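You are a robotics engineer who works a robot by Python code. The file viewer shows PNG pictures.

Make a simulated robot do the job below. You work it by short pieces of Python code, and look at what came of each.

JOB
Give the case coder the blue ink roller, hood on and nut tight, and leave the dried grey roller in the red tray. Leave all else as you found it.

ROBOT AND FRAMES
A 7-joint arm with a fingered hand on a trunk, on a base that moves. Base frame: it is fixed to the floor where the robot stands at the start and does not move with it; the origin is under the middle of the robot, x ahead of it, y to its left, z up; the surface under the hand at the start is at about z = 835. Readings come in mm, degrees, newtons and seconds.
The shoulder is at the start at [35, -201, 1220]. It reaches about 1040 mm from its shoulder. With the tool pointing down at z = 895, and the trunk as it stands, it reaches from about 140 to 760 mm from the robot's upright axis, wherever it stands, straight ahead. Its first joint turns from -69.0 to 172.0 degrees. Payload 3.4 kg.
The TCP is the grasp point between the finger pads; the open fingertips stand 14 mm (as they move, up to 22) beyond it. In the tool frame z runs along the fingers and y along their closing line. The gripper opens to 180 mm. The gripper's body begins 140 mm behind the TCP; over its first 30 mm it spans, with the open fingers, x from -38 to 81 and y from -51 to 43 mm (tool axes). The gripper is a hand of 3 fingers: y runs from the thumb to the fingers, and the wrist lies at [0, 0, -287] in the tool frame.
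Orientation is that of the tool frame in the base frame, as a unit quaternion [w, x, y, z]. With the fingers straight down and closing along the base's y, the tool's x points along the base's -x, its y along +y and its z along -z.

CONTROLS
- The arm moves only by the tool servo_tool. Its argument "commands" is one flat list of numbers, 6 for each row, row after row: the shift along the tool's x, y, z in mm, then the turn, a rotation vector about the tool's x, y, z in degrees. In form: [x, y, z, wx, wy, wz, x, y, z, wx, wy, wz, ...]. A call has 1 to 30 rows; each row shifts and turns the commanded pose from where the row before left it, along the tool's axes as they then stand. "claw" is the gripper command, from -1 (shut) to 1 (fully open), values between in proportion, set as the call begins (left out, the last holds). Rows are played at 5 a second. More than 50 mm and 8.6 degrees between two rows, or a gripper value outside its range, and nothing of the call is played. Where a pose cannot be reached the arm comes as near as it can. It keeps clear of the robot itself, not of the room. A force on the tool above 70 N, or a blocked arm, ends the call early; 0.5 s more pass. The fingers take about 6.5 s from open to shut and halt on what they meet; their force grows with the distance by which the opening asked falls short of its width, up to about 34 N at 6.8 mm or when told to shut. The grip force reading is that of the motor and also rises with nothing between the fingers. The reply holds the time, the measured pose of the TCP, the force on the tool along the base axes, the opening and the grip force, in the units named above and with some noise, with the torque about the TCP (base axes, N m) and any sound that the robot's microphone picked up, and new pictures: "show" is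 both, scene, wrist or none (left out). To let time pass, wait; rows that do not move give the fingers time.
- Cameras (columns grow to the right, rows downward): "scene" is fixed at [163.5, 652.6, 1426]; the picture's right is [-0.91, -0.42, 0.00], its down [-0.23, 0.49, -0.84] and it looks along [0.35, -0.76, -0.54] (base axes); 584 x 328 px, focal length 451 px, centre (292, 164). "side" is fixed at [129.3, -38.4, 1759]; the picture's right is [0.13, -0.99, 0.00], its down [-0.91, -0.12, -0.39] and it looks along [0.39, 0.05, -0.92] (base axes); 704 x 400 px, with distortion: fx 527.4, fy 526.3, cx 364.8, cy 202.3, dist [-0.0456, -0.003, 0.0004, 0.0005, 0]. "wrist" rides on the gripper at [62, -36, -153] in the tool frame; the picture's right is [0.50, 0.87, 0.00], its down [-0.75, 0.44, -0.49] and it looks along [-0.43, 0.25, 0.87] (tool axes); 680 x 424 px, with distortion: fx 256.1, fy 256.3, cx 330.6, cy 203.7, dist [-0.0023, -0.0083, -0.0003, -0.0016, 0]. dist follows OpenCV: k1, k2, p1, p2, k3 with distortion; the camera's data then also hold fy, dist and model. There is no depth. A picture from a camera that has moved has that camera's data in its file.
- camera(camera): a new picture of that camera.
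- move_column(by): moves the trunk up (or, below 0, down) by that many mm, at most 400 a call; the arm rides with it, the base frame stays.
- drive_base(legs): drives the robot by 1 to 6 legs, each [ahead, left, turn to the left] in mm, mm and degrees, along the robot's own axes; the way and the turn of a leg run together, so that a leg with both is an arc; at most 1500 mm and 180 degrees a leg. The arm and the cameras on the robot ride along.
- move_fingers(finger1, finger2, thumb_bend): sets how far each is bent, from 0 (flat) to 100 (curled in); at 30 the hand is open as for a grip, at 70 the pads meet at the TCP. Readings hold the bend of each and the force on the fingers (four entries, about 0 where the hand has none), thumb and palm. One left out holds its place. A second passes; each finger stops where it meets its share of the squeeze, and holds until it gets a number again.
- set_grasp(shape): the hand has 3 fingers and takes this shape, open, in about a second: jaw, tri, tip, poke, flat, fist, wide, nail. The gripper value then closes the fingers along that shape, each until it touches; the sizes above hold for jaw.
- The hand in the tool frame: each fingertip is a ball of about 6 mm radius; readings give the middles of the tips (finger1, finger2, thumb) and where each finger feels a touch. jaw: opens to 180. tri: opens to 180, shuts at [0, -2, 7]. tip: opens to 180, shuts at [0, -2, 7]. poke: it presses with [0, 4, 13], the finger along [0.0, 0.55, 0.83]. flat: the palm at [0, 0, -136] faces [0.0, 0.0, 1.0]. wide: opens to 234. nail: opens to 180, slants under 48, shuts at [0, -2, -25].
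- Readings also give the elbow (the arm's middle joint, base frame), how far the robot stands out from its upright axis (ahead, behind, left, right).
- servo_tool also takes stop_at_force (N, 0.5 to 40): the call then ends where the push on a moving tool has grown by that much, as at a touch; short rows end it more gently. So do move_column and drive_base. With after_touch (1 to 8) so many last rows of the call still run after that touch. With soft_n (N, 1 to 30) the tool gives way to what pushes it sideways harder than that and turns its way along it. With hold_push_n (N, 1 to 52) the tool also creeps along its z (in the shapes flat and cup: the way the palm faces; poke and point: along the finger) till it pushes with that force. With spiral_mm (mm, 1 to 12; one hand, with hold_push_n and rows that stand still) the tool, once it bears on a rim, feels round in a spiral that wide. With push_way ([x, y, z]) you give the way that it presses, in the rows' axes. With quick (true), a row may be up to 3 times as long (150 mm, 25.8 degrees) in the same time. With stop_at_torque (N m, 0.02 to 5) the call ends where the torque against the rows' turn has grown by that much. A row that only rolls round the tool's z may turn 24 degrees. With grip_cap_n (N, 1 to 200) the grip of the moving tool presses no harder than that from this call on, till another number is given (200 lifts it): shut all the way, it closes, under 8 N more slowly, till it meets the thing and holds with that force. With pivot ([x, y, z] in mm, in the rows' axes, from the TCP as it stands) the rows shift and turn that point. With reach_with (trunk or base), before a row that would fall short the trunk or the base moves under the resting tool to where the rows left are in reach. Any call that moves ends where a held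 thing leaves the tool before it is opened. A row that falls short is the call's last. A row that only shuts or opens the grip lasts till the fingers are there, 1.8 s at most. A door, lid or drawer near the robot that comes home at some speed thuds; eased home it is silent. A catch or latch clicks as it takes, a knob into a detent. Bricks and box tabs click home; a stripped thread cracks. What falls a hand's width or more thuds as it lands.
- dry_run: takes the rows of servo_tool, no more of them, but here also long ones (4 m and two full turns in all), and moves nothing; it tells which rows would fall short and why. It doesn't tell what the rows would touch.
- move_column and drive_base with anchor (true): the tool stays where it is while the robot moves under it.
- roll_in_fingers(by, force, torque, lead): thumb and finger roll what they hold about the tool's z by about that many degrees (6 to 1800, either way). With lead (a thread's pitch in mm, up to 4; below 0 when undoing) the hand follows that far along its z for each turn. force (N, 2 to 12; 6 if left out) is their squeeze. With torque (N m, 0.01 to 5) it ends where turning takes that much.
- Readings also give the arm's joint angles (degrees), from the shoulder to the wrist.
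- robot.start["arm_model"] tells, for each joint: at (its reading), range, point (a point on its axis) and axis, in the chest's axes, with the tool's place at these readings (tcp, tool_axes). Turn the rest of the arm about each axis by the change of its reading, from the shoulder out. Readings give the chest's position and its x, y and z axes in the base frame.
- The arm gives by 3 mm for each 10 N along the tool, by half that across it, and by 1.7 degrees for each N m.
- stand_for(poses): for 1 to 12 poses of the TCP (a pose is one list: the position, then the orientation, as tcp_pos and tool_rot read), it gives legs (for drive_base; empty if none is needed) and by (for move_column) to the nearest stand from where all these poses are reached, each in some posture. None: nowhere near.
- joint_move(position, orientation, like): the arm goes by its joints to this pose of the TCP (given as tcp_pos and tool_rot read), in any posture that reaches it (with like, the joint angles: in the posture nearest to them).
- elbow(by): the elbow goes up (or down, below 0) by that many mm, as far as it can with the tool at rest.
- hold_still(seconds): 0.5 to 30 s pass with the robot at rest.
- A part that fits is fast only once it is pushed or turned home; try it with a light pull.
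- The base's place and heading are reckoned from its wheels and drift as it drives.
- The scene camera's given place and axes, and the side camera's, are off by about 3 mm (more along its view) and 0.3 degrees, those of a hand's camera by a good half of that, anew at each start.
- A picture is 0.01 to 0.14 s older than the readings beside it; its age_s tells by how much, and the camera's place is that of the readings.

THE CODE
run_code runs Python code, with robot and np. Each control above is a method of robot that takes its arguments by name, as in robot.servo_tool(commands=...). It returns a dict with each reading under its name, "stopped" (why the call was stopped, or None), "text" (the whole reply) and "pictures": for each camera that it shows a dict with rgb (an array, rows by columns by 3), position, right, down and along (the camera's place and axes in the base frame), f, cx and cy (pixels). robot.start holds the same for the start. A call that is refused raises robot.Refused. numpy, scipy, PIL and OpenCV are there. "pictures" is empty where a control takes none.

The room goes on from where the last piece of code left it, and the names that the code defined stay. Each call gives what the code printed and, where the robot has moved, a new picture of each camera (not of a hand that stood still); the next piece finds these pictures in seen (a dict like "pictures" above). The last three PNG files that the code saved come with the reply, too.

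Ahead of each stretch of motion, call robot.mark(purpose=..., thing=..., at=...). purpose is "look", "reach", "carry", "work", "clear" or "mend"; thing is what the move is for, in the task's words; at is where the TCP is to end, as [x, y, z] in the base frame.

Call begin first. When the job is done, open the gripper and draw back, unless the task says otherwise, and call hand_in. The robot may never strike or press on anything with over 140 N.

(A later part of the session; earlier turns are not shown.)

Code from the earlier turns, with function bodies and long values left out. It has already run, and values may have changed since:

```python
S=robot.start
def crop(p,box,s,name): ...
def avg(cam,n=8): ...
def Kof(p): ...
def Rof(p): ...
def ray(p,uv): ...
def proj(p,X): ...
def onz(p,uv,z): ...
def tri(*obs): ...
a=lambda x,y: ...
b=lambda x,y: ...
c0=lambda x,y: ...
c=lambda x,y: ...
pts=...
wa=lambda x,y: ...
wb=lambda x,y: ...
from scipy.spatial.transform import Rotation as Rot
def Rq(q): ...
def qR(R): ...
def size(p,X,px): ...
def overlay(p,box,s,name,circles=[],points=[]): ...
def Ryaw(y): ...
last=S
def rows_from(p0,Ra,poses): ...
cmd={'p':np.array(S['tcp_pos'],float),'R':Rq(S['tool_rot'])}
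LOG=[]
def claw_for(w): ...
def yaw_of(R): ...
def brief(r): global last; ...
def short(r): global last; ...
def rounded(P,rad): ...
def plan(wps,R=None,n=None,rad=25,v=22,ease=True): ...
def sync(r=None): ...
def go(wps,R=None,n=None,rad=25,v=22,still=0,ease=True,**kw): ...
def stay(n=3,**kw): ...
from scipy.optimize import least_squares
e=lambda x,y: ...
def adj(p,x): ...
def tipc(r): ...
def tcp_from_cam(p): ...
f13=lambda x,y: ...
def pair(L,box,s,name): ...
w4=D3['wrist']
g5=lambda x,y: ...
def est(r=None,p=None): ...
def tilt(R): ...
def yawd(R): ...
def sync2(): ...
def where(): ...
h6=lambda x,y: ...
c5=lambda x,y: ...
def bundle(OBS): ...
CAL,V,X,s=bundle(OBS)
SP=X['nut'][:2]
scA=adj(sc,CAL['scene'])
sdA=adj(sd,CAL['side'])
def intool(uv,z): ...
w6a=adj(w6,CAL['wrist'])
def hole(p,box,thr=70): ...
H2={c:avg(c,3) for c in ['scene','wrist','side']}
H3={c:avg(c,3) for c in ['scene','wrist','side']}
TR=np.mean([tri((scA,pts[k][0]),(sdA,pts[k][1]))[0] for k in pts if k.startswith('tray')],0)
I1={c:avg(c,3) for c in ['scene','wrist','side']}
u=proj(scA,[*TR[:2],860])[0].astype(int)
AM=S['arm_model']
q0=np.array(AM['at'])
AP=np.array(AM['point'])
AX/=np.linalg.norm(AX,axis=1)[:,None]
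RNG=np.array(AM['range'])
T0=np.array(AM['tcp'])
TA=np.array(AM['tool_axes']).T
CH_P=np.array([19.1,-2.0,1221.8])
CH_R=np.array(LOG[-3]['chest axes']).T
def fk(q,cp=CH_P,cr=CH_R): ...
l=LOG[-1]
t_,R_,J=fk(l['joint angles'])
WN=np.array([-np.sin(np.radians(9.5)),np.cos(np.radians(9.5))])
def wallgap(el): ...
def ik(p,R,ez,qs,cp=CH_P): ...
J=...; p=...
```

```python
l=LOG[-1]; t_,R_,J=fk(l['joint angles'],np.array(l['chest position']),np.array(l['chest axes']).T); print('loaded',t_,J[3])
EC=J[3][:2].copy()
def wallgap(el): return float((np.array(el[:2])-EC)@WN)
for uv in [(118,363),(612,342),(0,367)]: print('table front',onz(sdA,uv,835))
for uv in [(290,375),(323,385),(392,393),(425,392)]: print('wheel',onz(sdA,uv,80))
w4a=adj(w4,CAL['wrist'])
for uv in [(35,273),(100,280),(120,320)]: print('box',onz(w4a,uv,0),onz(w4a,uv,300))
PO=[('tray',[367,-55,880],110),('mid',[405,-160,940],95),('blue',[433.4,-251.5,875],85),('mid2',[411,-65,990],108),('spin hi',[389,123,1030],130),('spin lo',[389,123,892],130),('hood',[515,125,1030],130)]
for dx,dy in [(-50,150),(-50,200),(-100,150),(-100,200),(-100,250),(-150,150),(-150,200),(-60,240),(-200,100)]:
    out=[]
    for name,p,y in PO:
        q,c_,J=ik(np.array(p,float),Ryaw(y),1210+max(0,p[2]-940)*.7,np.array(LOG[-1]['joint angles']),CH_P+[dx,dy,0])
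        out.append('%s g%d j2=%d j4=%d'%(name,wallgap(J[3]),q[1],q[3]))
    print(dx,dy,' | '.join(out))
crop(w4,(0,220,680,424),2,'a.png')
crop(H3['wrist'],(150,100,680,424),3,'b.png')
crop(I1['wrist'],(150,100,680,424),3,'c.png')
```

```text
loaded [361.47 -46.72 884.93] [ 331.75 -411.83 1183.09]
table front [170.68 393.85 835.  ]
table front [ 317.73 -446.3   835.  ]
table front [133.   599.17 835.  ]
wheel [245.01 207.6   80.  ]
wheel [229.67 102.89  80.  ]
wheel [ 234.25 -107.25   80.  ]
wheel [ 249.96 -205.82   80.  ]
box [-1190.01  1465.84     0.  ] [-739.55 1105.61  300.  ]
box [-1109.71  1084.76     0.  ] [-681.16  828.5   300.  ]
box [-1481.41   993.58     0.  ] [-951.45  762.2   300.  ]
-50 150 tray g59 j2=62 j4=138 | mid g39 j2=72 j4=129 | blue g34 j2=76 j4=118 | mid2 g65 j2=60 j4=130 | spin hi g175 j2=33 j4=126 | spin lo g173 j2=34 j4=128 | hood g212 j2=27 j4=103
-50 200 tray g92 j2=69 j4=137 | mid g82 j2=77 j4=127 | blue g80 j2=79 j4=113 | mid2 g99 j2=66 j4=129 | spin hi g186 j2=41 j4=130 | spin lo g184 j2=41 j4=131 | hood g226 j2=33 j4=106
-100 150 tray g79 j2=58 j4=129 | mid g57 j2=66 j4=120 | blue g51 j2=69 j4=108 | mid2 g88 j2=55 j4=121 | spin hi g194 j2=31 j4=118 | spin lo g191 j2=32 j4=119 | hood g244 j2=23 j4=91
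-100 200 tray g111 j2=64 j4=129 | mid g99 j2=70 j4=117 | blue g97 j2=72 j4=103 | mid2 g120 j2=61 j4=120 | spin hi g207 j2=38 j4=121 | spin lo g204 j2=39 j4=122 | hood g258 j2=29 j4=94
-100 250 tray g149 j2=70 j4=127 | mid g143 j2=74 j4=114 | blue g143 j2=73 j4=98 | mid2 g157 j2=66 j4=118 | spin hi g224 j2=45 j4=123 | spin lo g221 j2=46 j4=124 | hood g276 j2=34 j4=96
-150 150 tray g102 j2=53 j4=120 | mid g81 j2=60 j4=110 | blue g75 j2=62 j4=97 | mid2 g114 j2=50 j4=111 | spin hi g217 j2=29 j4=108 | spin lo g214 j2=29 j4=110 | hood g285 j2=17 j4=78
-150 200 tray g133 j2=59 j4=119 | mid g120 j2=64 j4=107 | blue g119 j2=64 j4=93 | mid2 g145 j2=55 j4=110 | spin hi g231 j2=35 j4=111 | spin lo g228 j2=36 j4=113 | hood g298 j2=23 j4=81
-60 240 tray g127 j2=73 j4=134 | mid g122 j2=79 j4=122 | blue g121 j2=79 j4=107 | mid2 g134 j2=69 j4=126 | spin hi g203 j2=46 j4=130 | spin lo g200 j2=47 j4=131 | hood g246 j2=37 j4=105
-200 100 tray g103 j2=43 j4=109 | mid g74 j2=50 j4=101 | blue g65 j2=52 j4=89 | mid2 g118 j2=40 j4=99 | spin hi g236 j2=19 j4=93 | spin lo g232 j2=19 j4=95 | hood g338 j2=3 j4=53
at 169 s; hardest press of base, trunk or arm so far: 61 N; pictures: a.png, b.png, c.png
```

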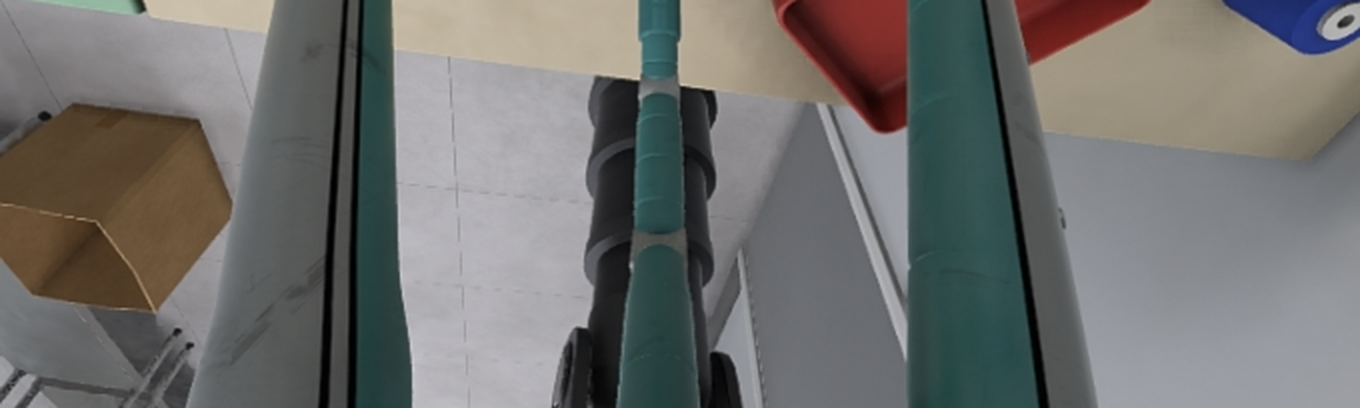

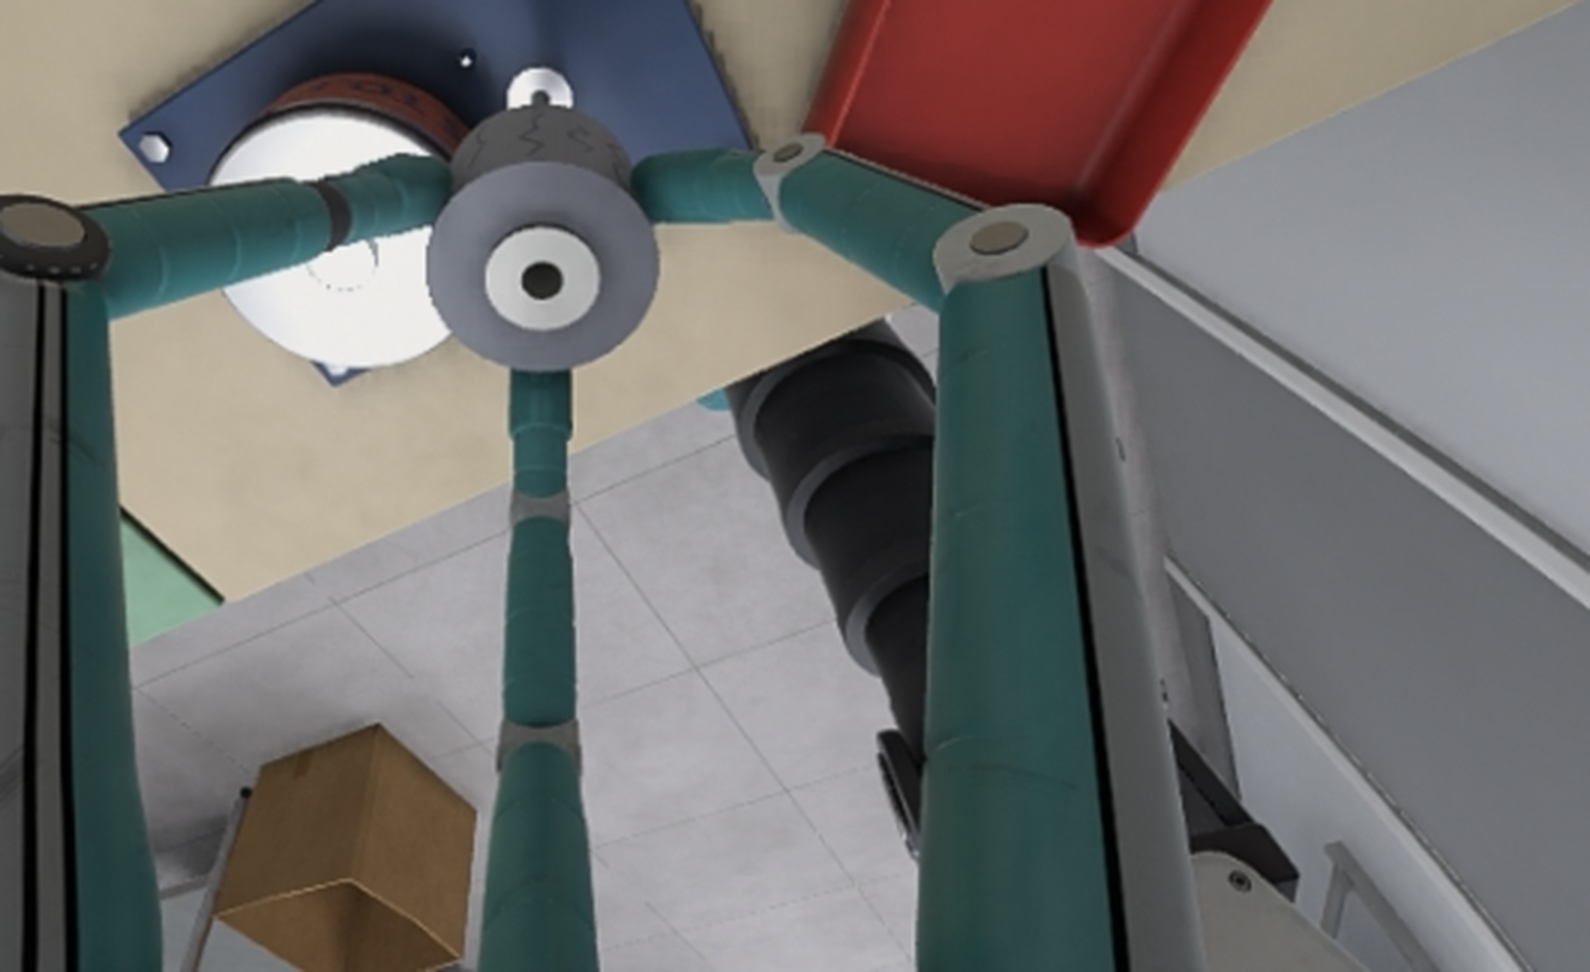

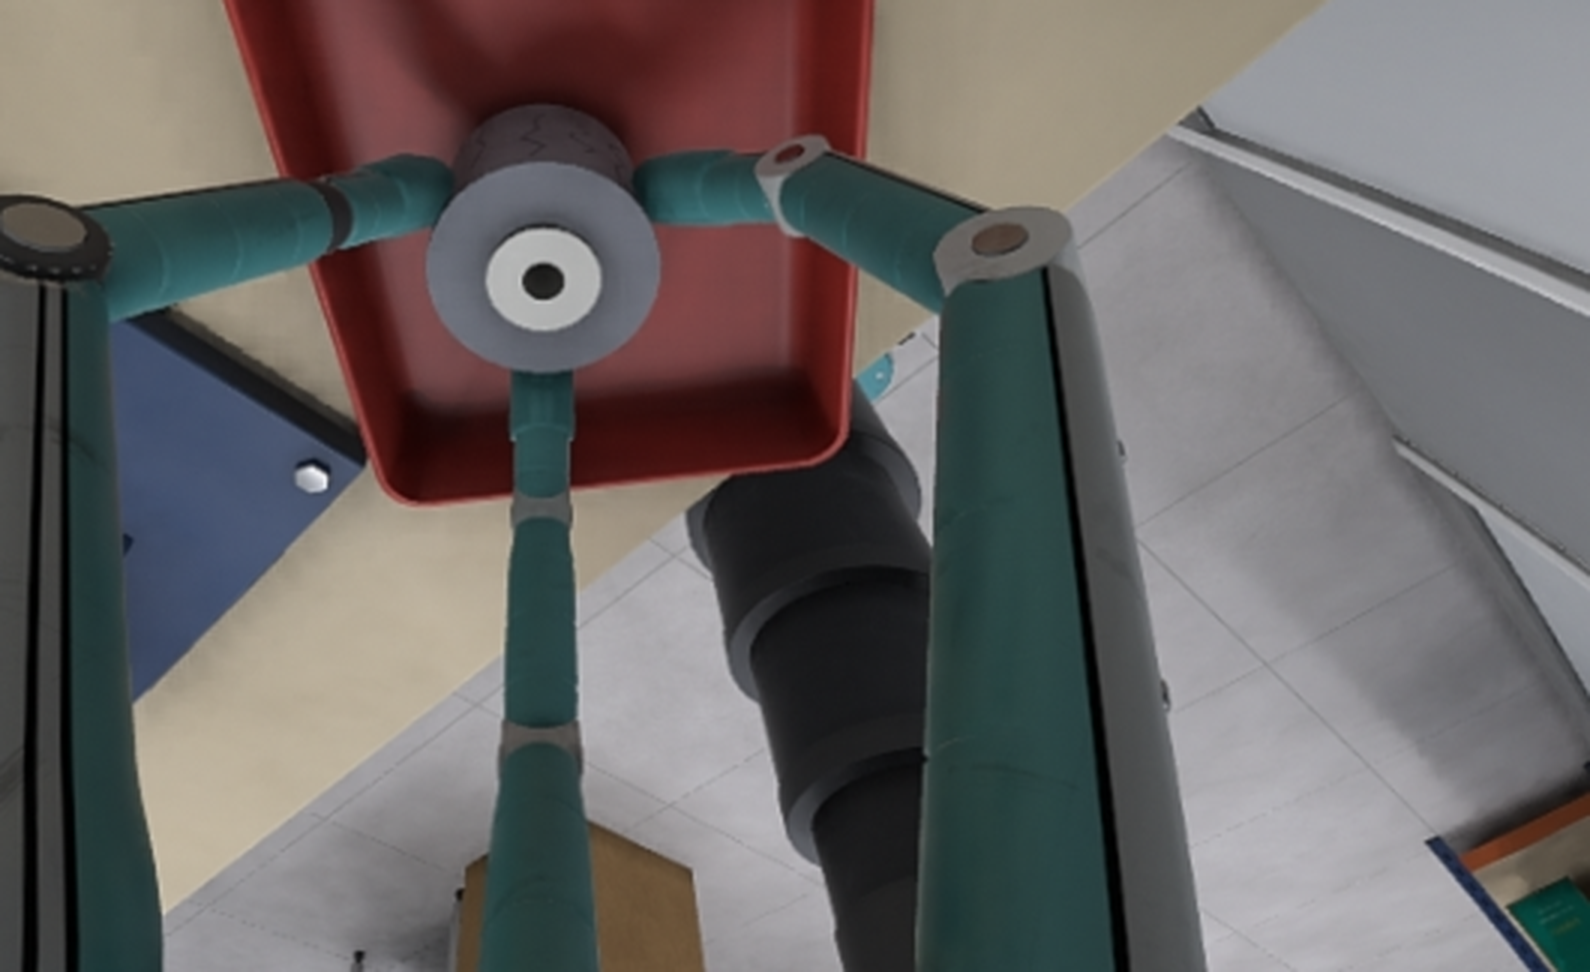

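```python
cmd['p']=np.array([367.2,-61.4,880.0]); cmd['R']=Ryaw(110)
robot.mark(purpose='mend',thing='elbow against the wall',at=[355,-23,900])
r=go([[355,-23,900]],n=4,still=1); where(); print(r['elbow'],r['chest position'],r['stands out'],'gap',wallgap(r['elbow']))
```

```text
t 170.2 p [361.9, -47.1, 883.9] rv [ -0.4   -0.13 110.52] F [0.3, 0.5, 0.6] M [-0.01, 0.04, -0.02] w 46.2 gf 14.1 ff [13.7, 12.9, 0.1, 0.1, 12.2, 0.1] stop stopped in row 3: the arm was blocked (forearm on something outside); the commanded pose is now the measured one ['touch: [[22.3, 14.0, 6.7], [-21.1, 11.3, 6.7], [1.1, -23.8, 6.0]]', "joints allow a turn about the tool's z of: [270.0, -70.0]", 'the forearm leant on something, up to 55 N', 'hardest press of base, trunk or arm so far: 61 N', 'stops so far: 1', 'stopped in row 3: the arm was blocked (forearm on something outside); the commanded pose is now the measured one']
at [362.5  -47.14 885.07] tilt [ 0.36 -0.12] yaw 110.55 | cmd [355. -23. 900.]
[348.0, -419.9, 1170.1] [14.2, 6.3, 1222.1] [440.0, 256.0, 239.0, 483.0] gap -10.643613323123407
at 170 s; hardest press of base, trunk or arm so far: 61 N; pictures: scene, wrist, side
```

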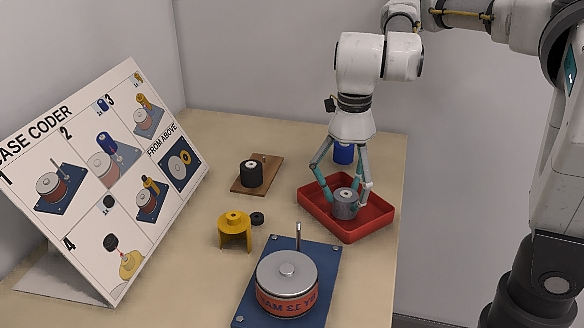

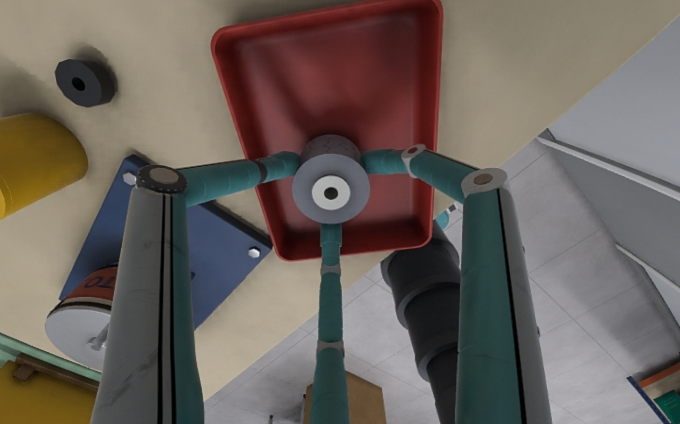

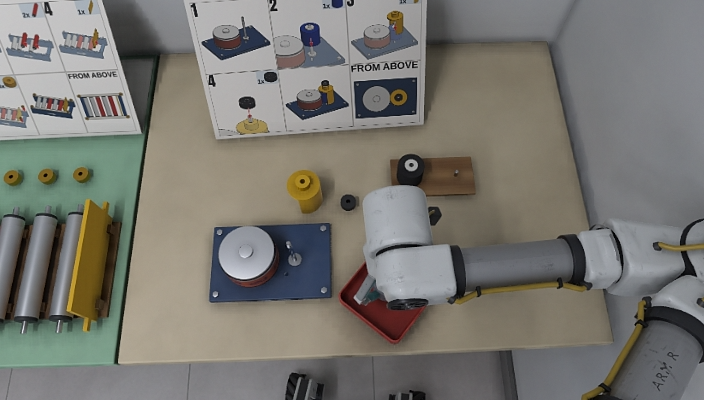

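```python
sync2()
r=go([[358,-22,894]],Ryaw(110),n=2,ease=False,still=1); where(); print(r['elbow'],r['chest position'],r['stands out'],'gap',wallgap(r['elbow']))
```

```text
sync [362.5  -47.14 885.07] tilt [ 0.36 -0.12] yaw 110.55
t 171.9 p [359.0, -27.0, 890.7] rv [ -0.13  -0.13 109.95] F [-0.5, -0.5, -0.7] M [-0.03, -0.02, 0.01] w 45.6 gf 14.4 ff [13.4, 13.3, 0.0, 0.0, 11.7, 0.1] stop None ['touch: [[21.6, 14.4, 6.6], [-21.3, 11.6, 7.2], [0.7, -23.7, 5.6]]', "joints allow a turn about the tool's z of: [270.0, -80.0]", 'the forearm leant on something, up to 34 N', 'hardest press of base, trunk or arm so far: 61 N', 'stops so far: 1']
at [359.74 -26.24 890.96] tilt [0.18 0.02] yaw 110.0 | cmd [358. -22. 894.]
[367.2, -390.8, 1174.9] [18.1, -3.1, 1222.8] [443.0, 255.0, 239.0, 460.0] gap 14.888383649084984
at 172 s; hardest press of base, trunk or arm so far: 61 N; pictures: scene, wrist, side
```

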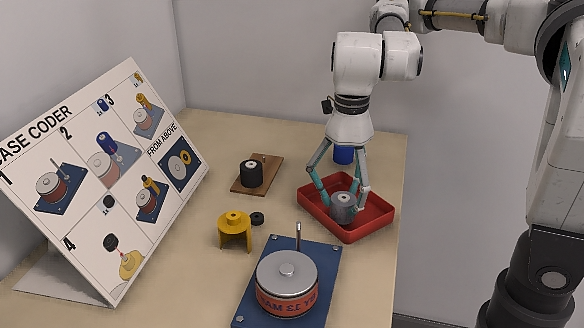

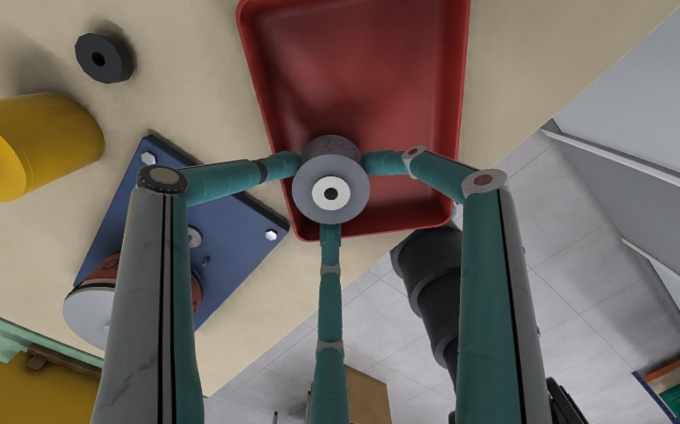

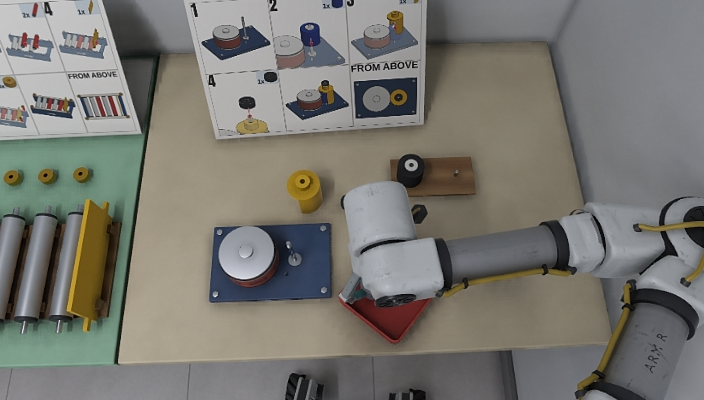

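```python
q=np.array(last['joint angles']); gaps=[]
for t in np.linspace(0,1,9):
    q,c_,J=ik(np.array([359.4,-26.5,891]),Ryaw(110),1175,q,CH_P+np.array([-150,200,0])*t); gaps.append(wallgap(J[3])); print(np.round(q),np.round(J[3]),round(gaps[-1]))
if min(gaps)>=gaps[0]-1:
    robot.mark(purpose='mend',thing='room for the elbow beside the wall',at=[359.4,-26.5,891])
    r=brief(robot.drive_base(legs=[[-150,200,0]],anchor=True)); where(); print('gap',wallgap(r['elbow']))
```

```text
[ 85.  35. -91. 142.  81. -91. -94.] [ 364. -395. 1175.] 11
[ 84.  40. -90. 140.  81. -91. -99.] [ 330. -394. 1175.] 18
[  84.   43.  -89.  139.   82.  -91. -105.] [ 296. -389. 1175.] 28
[  83.   47.  -88.  137.   82.  -91. -110.] [ 262. -382. 1175.] 41
[  82.   50.  -87.  135.   82.  -91. -115.] [ 229. -371. 1175.] 57
[  82.   52.  -86.  132.   82.  -91. -120.] [ 198. -358. 1175.] 75
[  81.   54.  -84.  129.   82.  -91. -126.] [ 169. -342. 1175.] 96
[  81.   56.  -83.  126.   83.  -91. -131.] [ 142. -324. 1175.] 118
[  80.   57.  -82.  122.   83.  -91. -136.] [ 117. -304. 1175.] 142
t: 177.6
tcp_pos: [364.3, -29.8, 890.3]
tool_rot: [-0.001, 0.819, -0.574, -0.001]
ft_force: [0.0, 0.2, -0.7]
moment: [0.03, 0.03, 0.0]
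gripper_width: 46.4
gripper_force: 13.9
shape: tip
bend: [60.0, 60.0, 60.0]
finger forces: [14.0, 13.1, 0.0, 0.1, 12.1, 0.0]
fingertips: [[23.4, 15.0, 7.8], [-24.2, 14.6, 7.2], [-0.4, -27.8, 5.8]]
touch: [[21.7, 13.4, 6.9], [-21.9, 11.7, 7.0], [1.2, -23.9, 6.0]]
joint angles: [86.3, 56.8, -89.0, 122.7, 84.4, -88.2, -134.1]
elbow: [126.0, -310.9, 1194.3]
trunk travel left (down, up): [-329.0, 214.0]
robot x, y, heading: [-148.2, 196.6, 0.3]
stands out: [588.0, 288.0, 268.0, 580.0]
chest position: [-125.1, 191.7, 1221.6]
chest axes: [[0.9986, -0.0004, -0.0527], [0.0006, 1.0, 0.0047], [0.0526, -0.0047, 0.9986]]
hardest press of base, trunk or arm so far: 61 N
stops so far: 1
rotvec [  0.13  -0.13 109.95]
--
at [364.72 -29.81 890.41] tilt [-0.06  0.16] yaw 109.97 | cmd [358. -22. 894.]
gap 133.50208574550527
at 178 s; hardest press of base, trunk or arm so far: 61 N; pictures: scene, wrist, side
```

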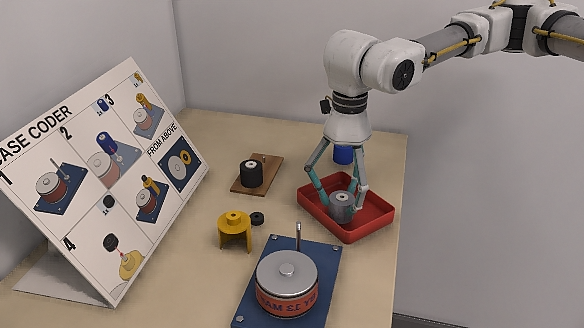

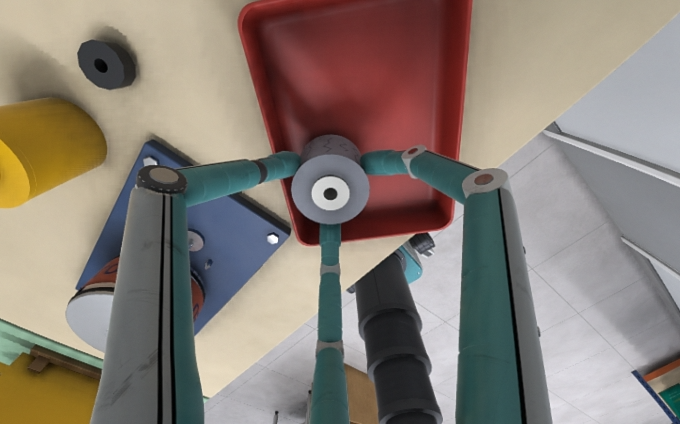

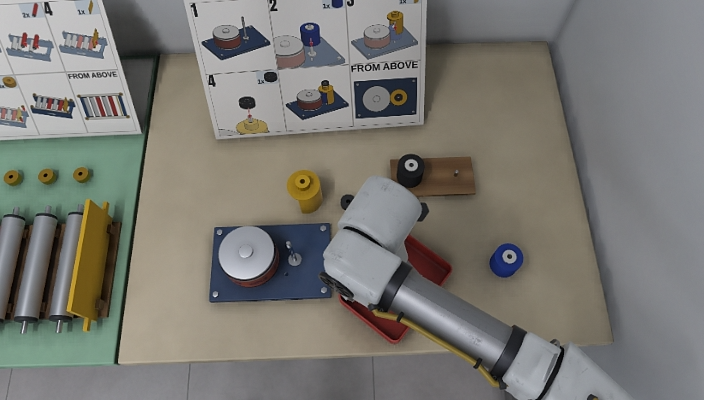

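```python
CH2=np.array(last['chest position']); CR2=np.array(last['chest axes']).T
def check(poses):
    q=np.array(last['joint angles'])
    for name,p,y in poses:
        q,c_,J=ik(np.array(p,float),Ryaw(y),1200+max(0,p[2]-920)*.6,q,CH2); print(name,np.round(q),np.round(J[3]),'gap',round(wallgap(J[3])))
PO=[('tray',[367,-58,878],105),('up',[367,-58,935],105),('mid',[405,-160,940],90),('blue',[433.4,-251.5,875],70),('blue up',[433.4,-251.5,940],70),('mid2',[411,-65,990],100),('spin hi',[389,123,1030],130),('spin lo',[389,123,892],130),('hood',[515,125,917],130),('hood hi',[515,125,1030],130),('nut',[515,45,851],125),('nut on',[389,123,955],145)]
check(PO)
sync2()
print(robot.dry_run(commands=rows_from(cmd['p'],cmd['R'],[(p,Ryaw(y)) for n,p,y in PO]))['text'])
J1={c:avg(c,3) for c in ['scene','wrist']}
overlay(adj(J1['wrist'],CAL['wrist']),(60,25,310,275),5,'a.png',points=[X['bolt1'],X['bolt2'],[*SP,852],[515.6,45.1,851]])
overlay(adj(I1['wrist'],CAL['wrist']),(40,45,290,295),5,'b.png',points=[X['bolt1'],X['bolt2'],[*SP,852],[515.6,45.1,851]])
```

```text
tray [  87.   60.  -93.  121.   84.  -85. -134.] [ 111. -321. 1200.] gap 126
up [  89.   60.  -85.  121.   89.  -92. -134.] [ 110. -322. 1209.] gap 125
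mid [  89.   65.  -84.  110.   89.  -93. -135.] [  83. -339. 1212.] gap 112
blue [  86.   66.  -90.   95.   87.  -84. -130.] [  78. -342. 1200.] gap 111
blue up [  89.   66.  -84.   96.   89.  -93. -130.] [  77. -343. 1212.] gap 110
mid2 [  97.   56.  -87.  112.   95.  -95. -134.] [ 133. -305. 1242.] gap 138
spin hi [ 100.   35.  -83.  112.   99.  -97. -142.] [ 221. -201. 1266.] gap 227
spin lo [  89.   36.  -92.  114.   86.  -87. -142.] [ 221. -204. 1200.] gap 223
hood [  89.   24.  -87.   85.   87.  -91. -160.] [ 254. -135. 1200.] gap 286
hood hi [  99.   24.  -85.   83.   95.  -98. -160.] [ 253. -130. 1266.] gap 291
nut [  90.   32.  -98.   87.   88.  -80. -160.] [ 232. -183. 1200.] gap 242
nut on [  92.   36.  -86.  114.   91.  -93. -157.] [ 221. -205. 1221.] gap 223
sync [364.72 -29.81 890.41] tilt [-0.06  0.16] yaw 109.97
every row is in reach
fingertips at the last pose, as now bent (base frame): [[401.0, 98.0, 949.0], [362.0, 127.0, 949.0], [406.0, 147.0, 950.0]]
at 178 s; hardest press of base, trunk or arm so far: 61 N; pictures: scene, wrist, side, a.png, b.png
```

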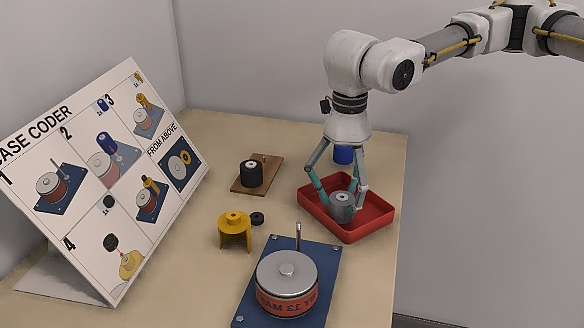

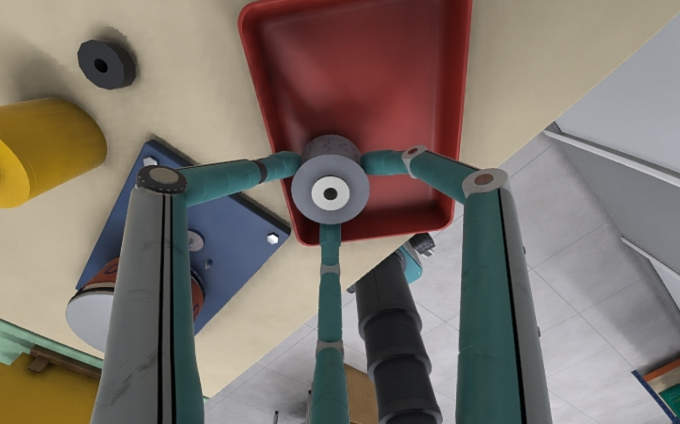

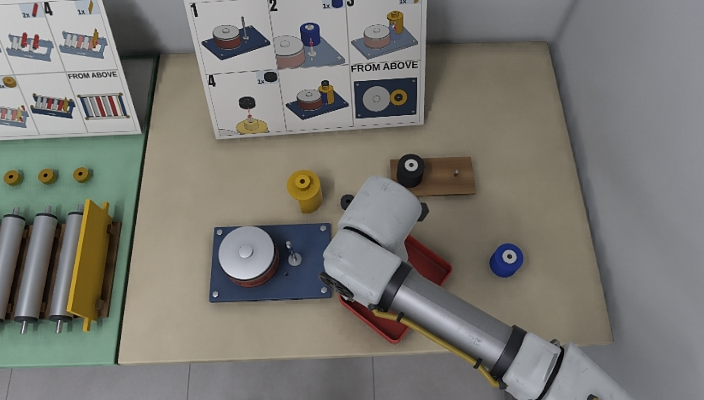

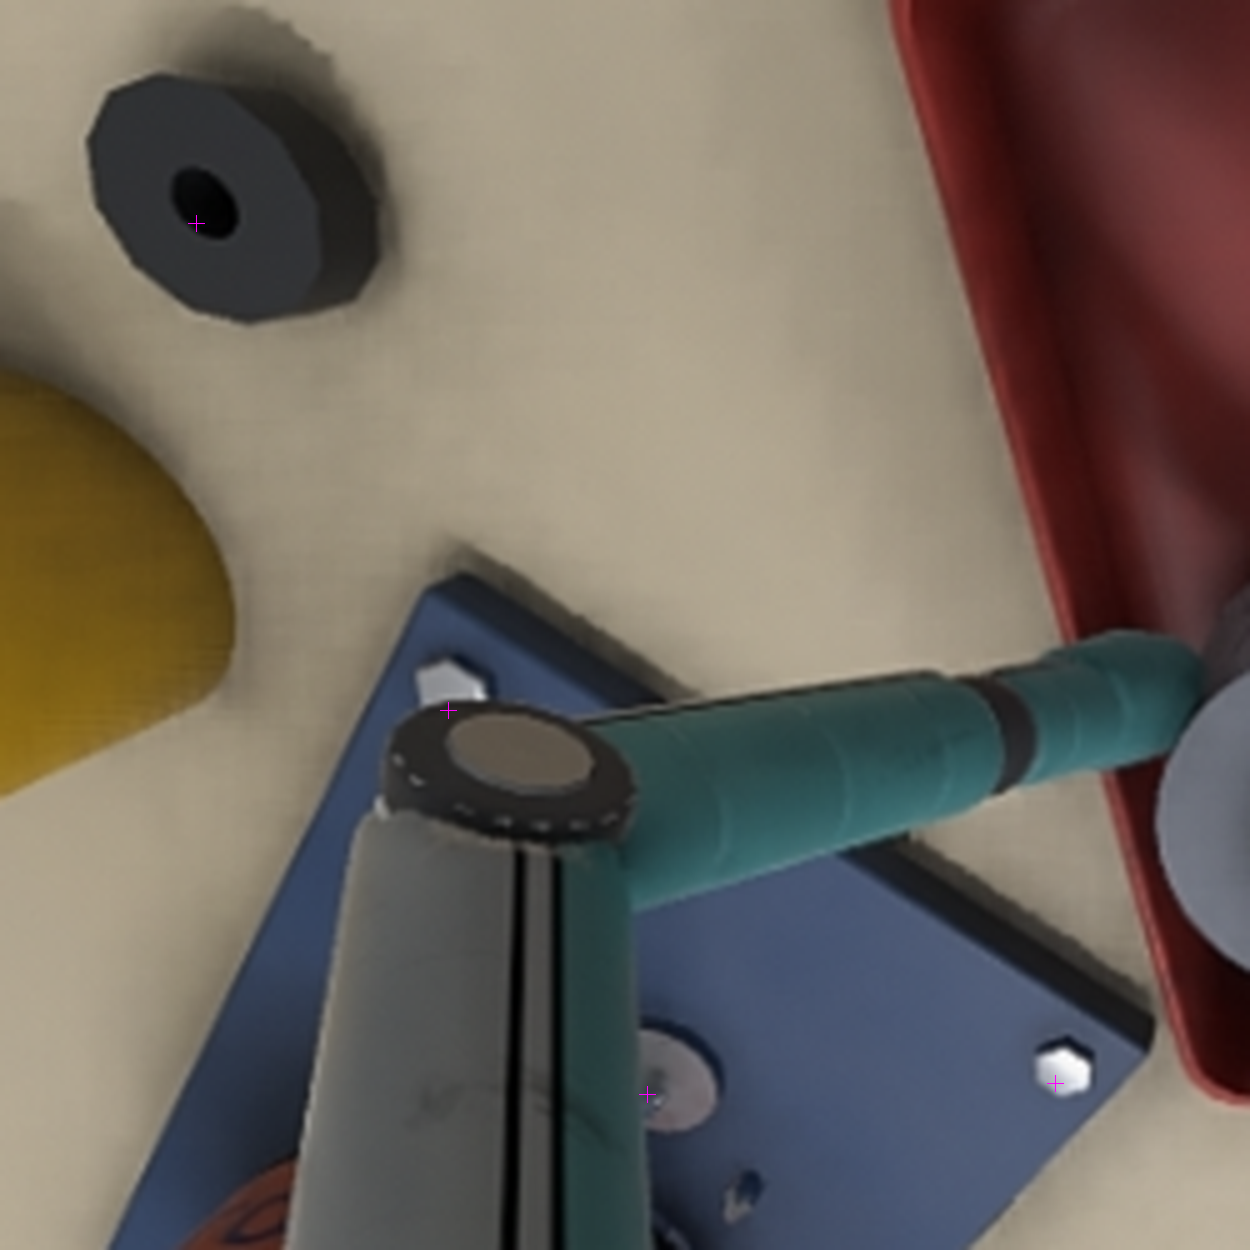

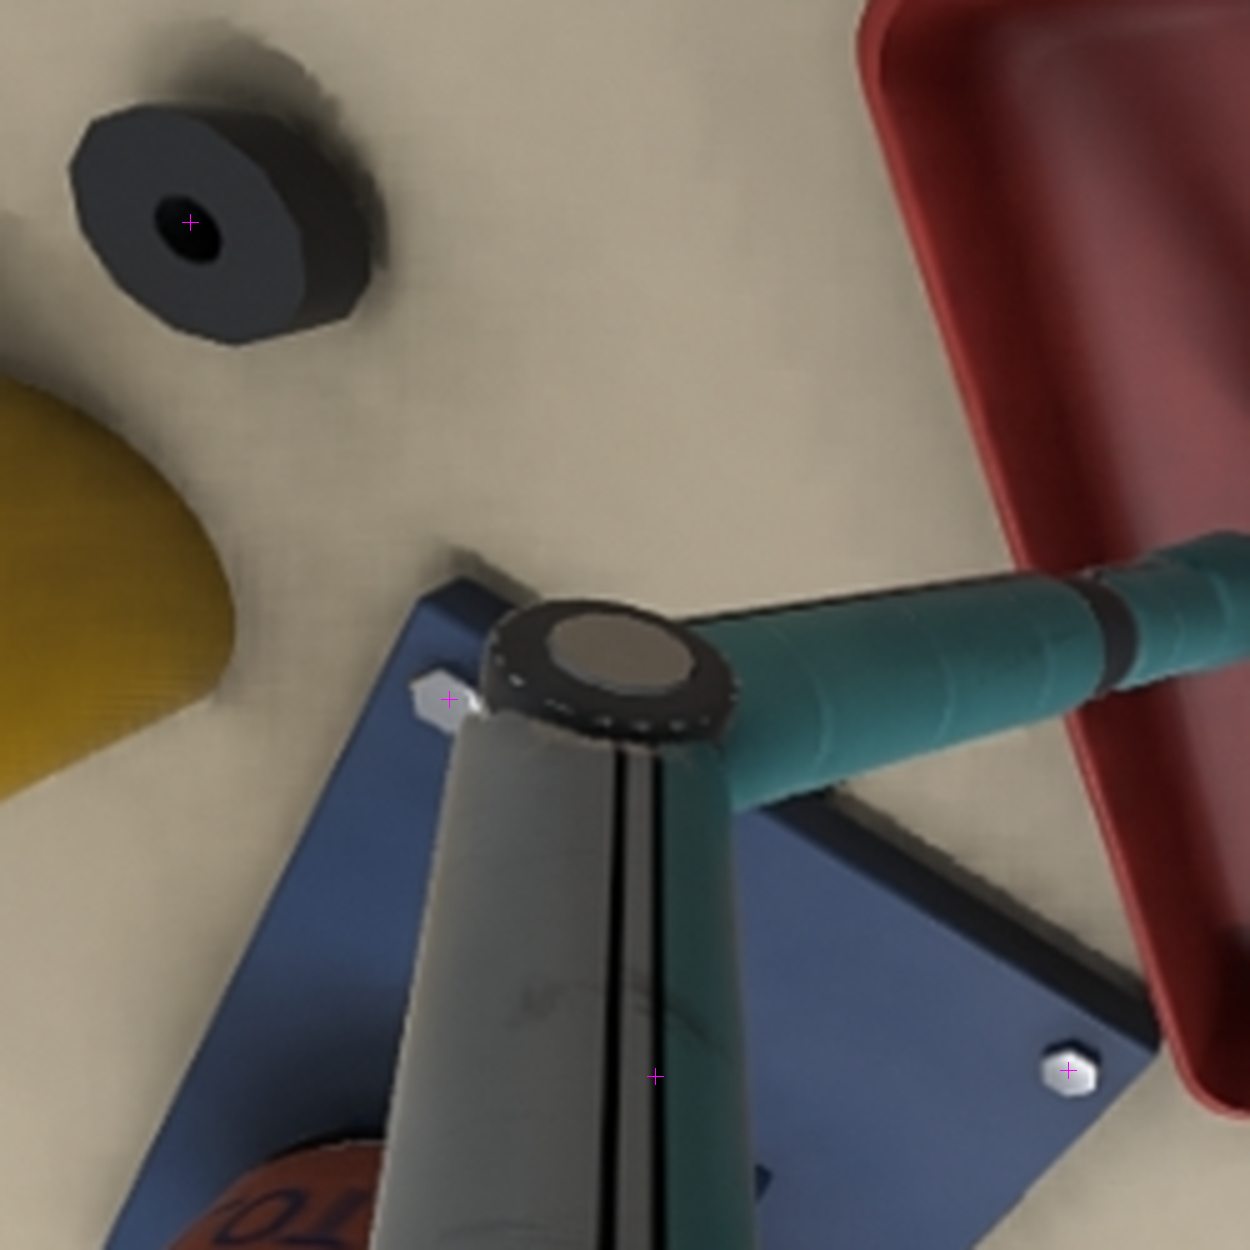

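```python
ja=adj(J1['wrist'],CAL['wrist']); ia=adj(I1['wrist'],CAL['wrist'])
NUTW=onz(ia,(40+188/5,45+229/5),851); print('nut world',NUTW, onz(w6a,(421.5,124.5),851))
o1=onz(ja,(60+204/5,25+203/5),851)-NUTW; o2=onz(ja,(60+1063/5,25+1071/5),851.06)-X['bolt2']; print(o1,o2)
OFF=(o1+o2)/2; OFF[2]=0
def guard(r):
    assert 'leant' not in r['text'] and 'blocked' not in r['text'], 'arm contact'
    print('   elbow',r['elbow'],'gap',round(wallgap(r['elbow'])),'j7',r['joint angles'][6]); return r
robot.mark(purpose='carry',thing='dried grey roller',at=[368,-55,878])
guard(go([[368,-55,885]],Ryaw(107),n=4))
r=guard(go([[368,-55,872]],n=9,ease=False,stop_at_force=2.5)); where()
```

```text
nut world [515.47  46.18 851.  ] [511.53  44.1  851.  ]
[ 0.62 -4.2   0.  ] [ 1.16 -3.22 -0.01]
t 179.7 p [369.3, -53.6, 885.0] rv [ -0.13   0.   106.83] F [0.6, -0.5, -0.3] M [0.0, 0.03, -0.02] w 46.4 gf 14.5 ff [14.0, 13.3, 0.0, 0.0, 12.1, 0.0] stop None ['touch: [[21.5, 13.7, 8.0], [-21.9, 11.9, 6.9], [0.3, -24.1, 6.2]]', "joints allow a turn about the tool's z of: [300.0, -30.0]", 'hardest press of base, trunk or arm so far: 61 N', 'stops so far: 1']
   elbow [114.9, -318.2, 1195.0] gap 128 j7 -134.2
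t 181.7 p [369.4, -54.2, 880.2] rv [ -0.13   0.   106.83] F [0.3, 1.2, 1.1] M [0.02, -0.02, 0.05] w 46.1 gf 14.3 ff [13.6, 12.9, 0.0, 0.1, 11.7, 0.1] stop stopped in row 7: the force on the tool changed by as much as was asked; the commanded pose now lies on the row's line, as far along as the tool got ['touch: [[20.4, 15.0, 6.6], [-20.6, 12.2, 6.3], [1.6, -24.2, 6.8]]', "joints allow a turn about the tool's z of: [310.0, -30.0]", 'hardest press of base, trunk or arm so far: 61 N', 'stops so far: 1', "stopped in row 7: the force on the tool changed by as much as was asked; the commanded pose now lies on the row's line, as far along as the tool got"]
   elbow [117.2, -319.1, 1188.6] gap 127 j7 -134.4
at [369.89 -54.01 879.49] tilt [ 0.03 -0.06] yaw 106.85 | cmd [368. -55. 872.]
at 182 s; hardest press of base, trunk or arm so far: 61 N; pictures: scene, wrist, side
```

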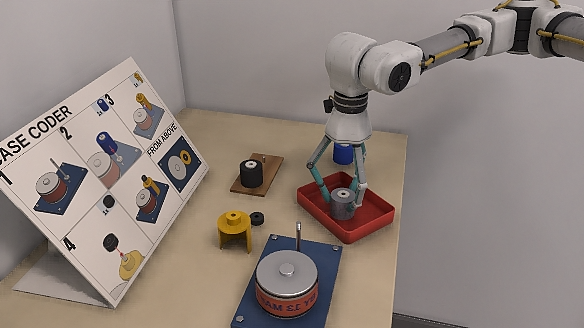

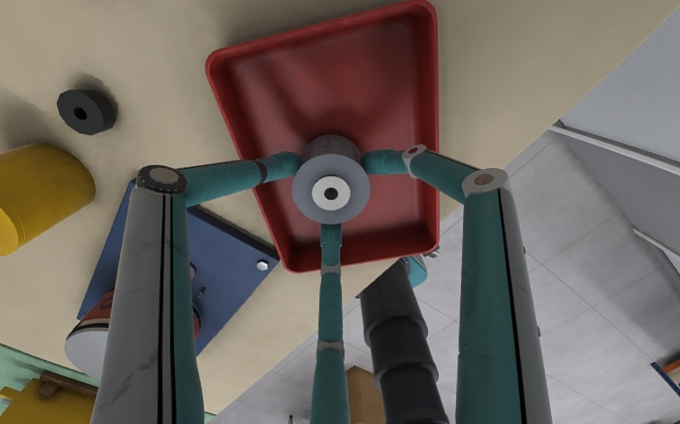

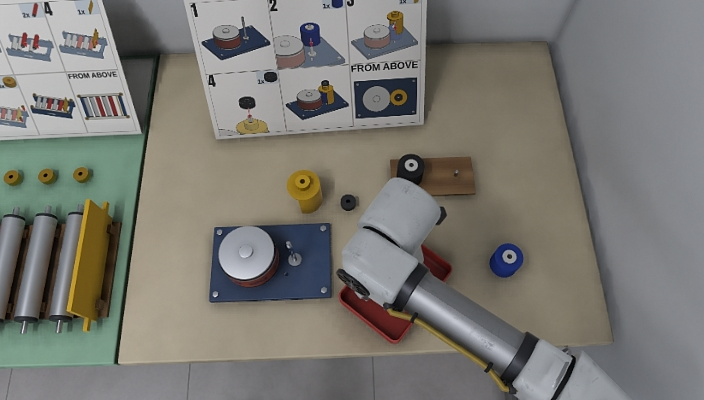

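```python
cmd['p']=np.array([369.6,-53.9,879.5]); cmd['R']=Ryaw(106.85)
robot.mark(purpose='clear',thing='dried grey roller',at=[369.6,-53.9,915])
guard(go([cmd['p']+[0,0,0.3]],n=3,claw=claw_for(66)))
BL=X['blue']+OFF
robot.mark(purpose='reach',thing='blue ink roller',at=[float(BL[0]),float(BL[1]),874.7])
guard(go([[369.6,-53.9,938],[*BL[:2],938],[*BL[:2],903]],Ryaw(75),n=15,rad=[28,28])); where()
K1={c:avg(c,3) for c in ['scene','wrist']}
overlay(adj(K1['wrist'],CAL['wrist']),(260,100,400,240),8,'b.png',circles=[([*BL[:2],882],25),([*BL[:2],885.5],12)])
```

```text
t 183.3 p [369.5, -54.3, 880.6] rv [ -0.13   0.   106.83] F [0.0, -0.1, 0.0] M [0.01, 0.01, 0.01] w 67.1 gf 0.0 ff [0.0, 0.0, 0.1, 0.0, 0.1, 0.0] stop None ["joints allow a turn about the tool's z of: [310.0, -30.0]", 'hardest press of base, trunk or arm so far: 61 N', 'stops so far: 1']
   elbow [111.9, -319.1, 1192.0] gap 128 j7 -134.4
t 186.7 p [434.8, -254.1, 902.6] rv [ 0.12 -0.12 75.3 ] F [-0.5, 0.3, 0.0] M [-0.05, 0.01, -0.02] w 67.1 gf 0.0 ff [0.0, 0.0, 0.0, 0.0, 0.1, 0.1] stop None ["joints allow a turn about the tool's z of: [300.0, -30.0]", 'hardest press of base, trunk or arm so far: 61 N', 'stops so far: 1']
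   elbow [75.3, -342.7, 1204.6] gap 111 j7 -134.9
at [ 434.84 -254.61  902.25] tilt [0.04 0.13] yaw 75.33 | cmd [ 434.29 -255.23  903.  ]
at 187 s; hardest press of base, trunk or arm so far: 61 N; pictures: scene, wrist, side, b.png
```

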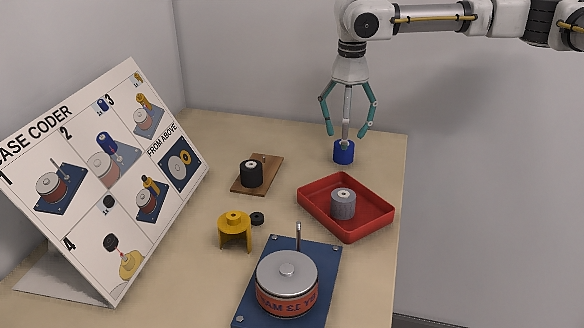

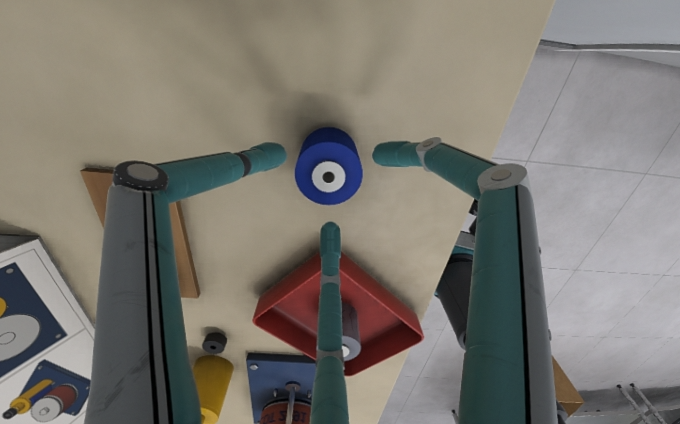

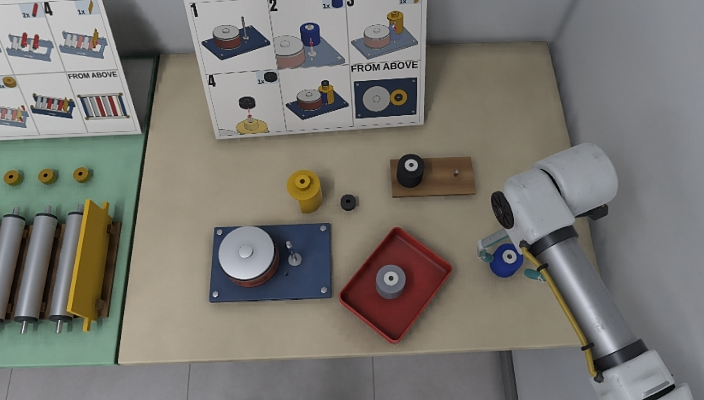

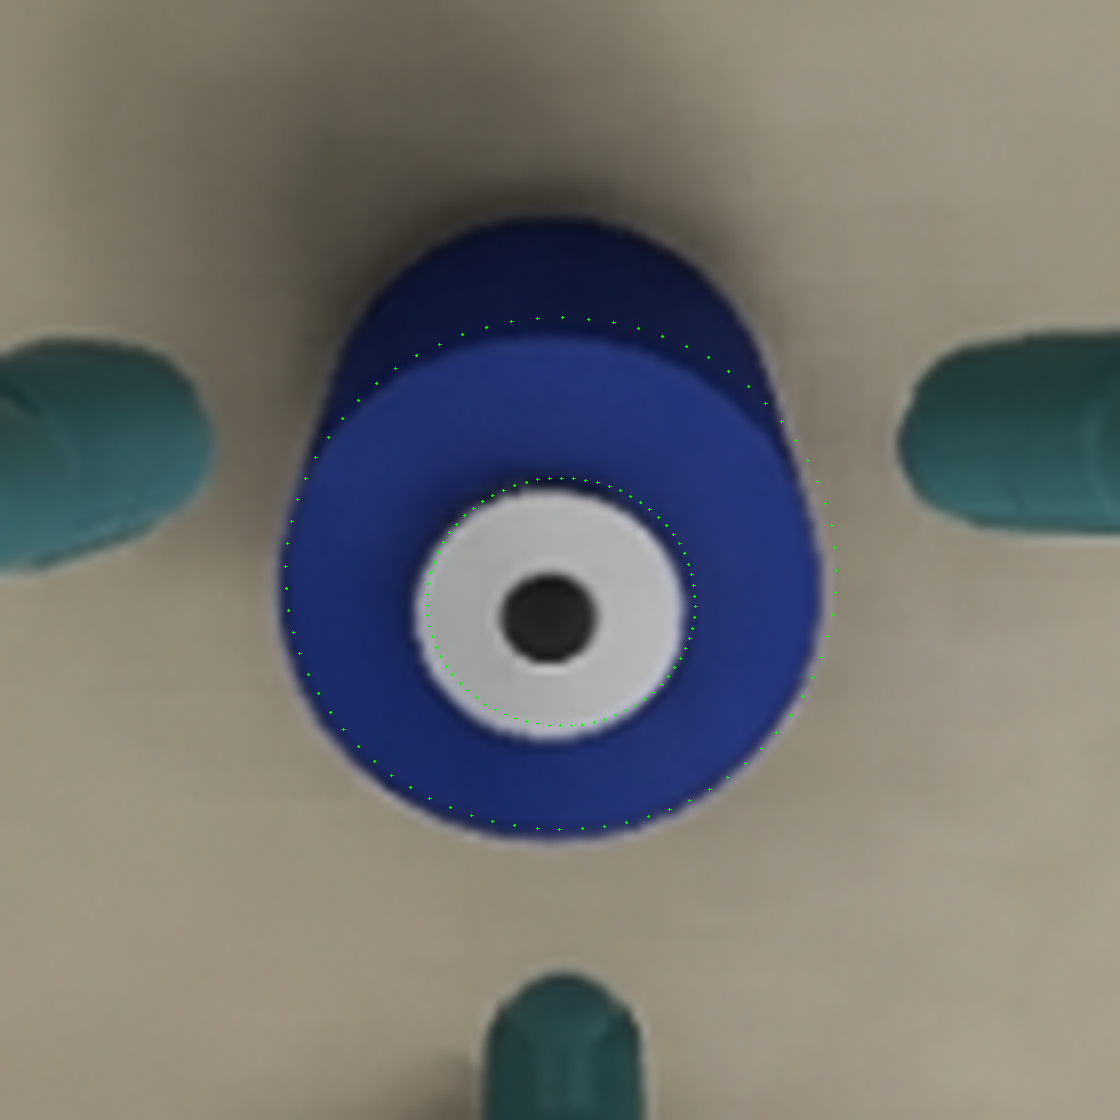

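```python
d1=intool((260+549/8,100+618/8),902.3-885.5); print(d1)
tgt=cmd['p']+cmd['R']@np.r_[d1[:2],0]; tgt[2]=875.6
guard(go([tgt],n=4,claw=claw_for(60)))
r=stay(4,claw=-1,grip_cap_n=14); tipc(r); where()
K2={c:avg(c,3) for c in ['scene','wrist']}
pair([H2['wrist'],K2['wrist']],(275,110,385,245),6,'a.png')
```

```text
[-1.57 -0.24 16.8 ]
t 187.9 p [435.1, -252.3, 874.2] rv [ 0.12 -0.12 75.3 ] F [0.4, -0.1, 0.3] M [0.0, -0.03, 0.0] w 59.0 gf 0.1 ff [0.0, 0.1, 0.1, 0.1, 0.0, 0.0] stop None ["joints allow a turn about the tool's z of: [300.0, -30.0]", 'hardest press of base, trunk or arm so far: 61 N', 'stops so far: 1']
   elbow [76.0, -339.8, 1194.5] gap 113 j7 -134.6
t 189.7 p [435.2, -252.4, 874.1] rv [ 0.12 -0.12 75.3 ] F [0.4, -1.4, -0.2] M [0.0, 0.02, -0.03] w 45.1 gf 13.9 ff [13.0, 12.8, 0.1, 0.0, 13.5, 0.1] stop None ['mean force: [-0.04, 0.18, -0.01]', 'touch: [[21.7, 13.6, 7.0], [-19.7, 11.9, 7.4], [-0.2, -23.9, 5.6]]', "joints allow a turn about the tool's z of: [300.0, -30.0]", 'hardest press of base, trunk or arm so far: 61 N', 'stops so far: 1']
tips [[24.5, 15.4, 6.6], [-22.9, 13.1, 6.7], [0.2, -27.1, 6.0]] centre tool [1.47 0.37 6.43] r 27.5 world [ 434.47 -253.71  867.66]
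at [ 435.47 -251.49  874.18] tilt [-0.03  0.13] yaw 75.29 | cmd [ 434.93 -253.78  875.6 ]
at 190 s; hardest press of base, trunk or arm so far: 61 N; pictures: scene, wrist, side, a.png
```

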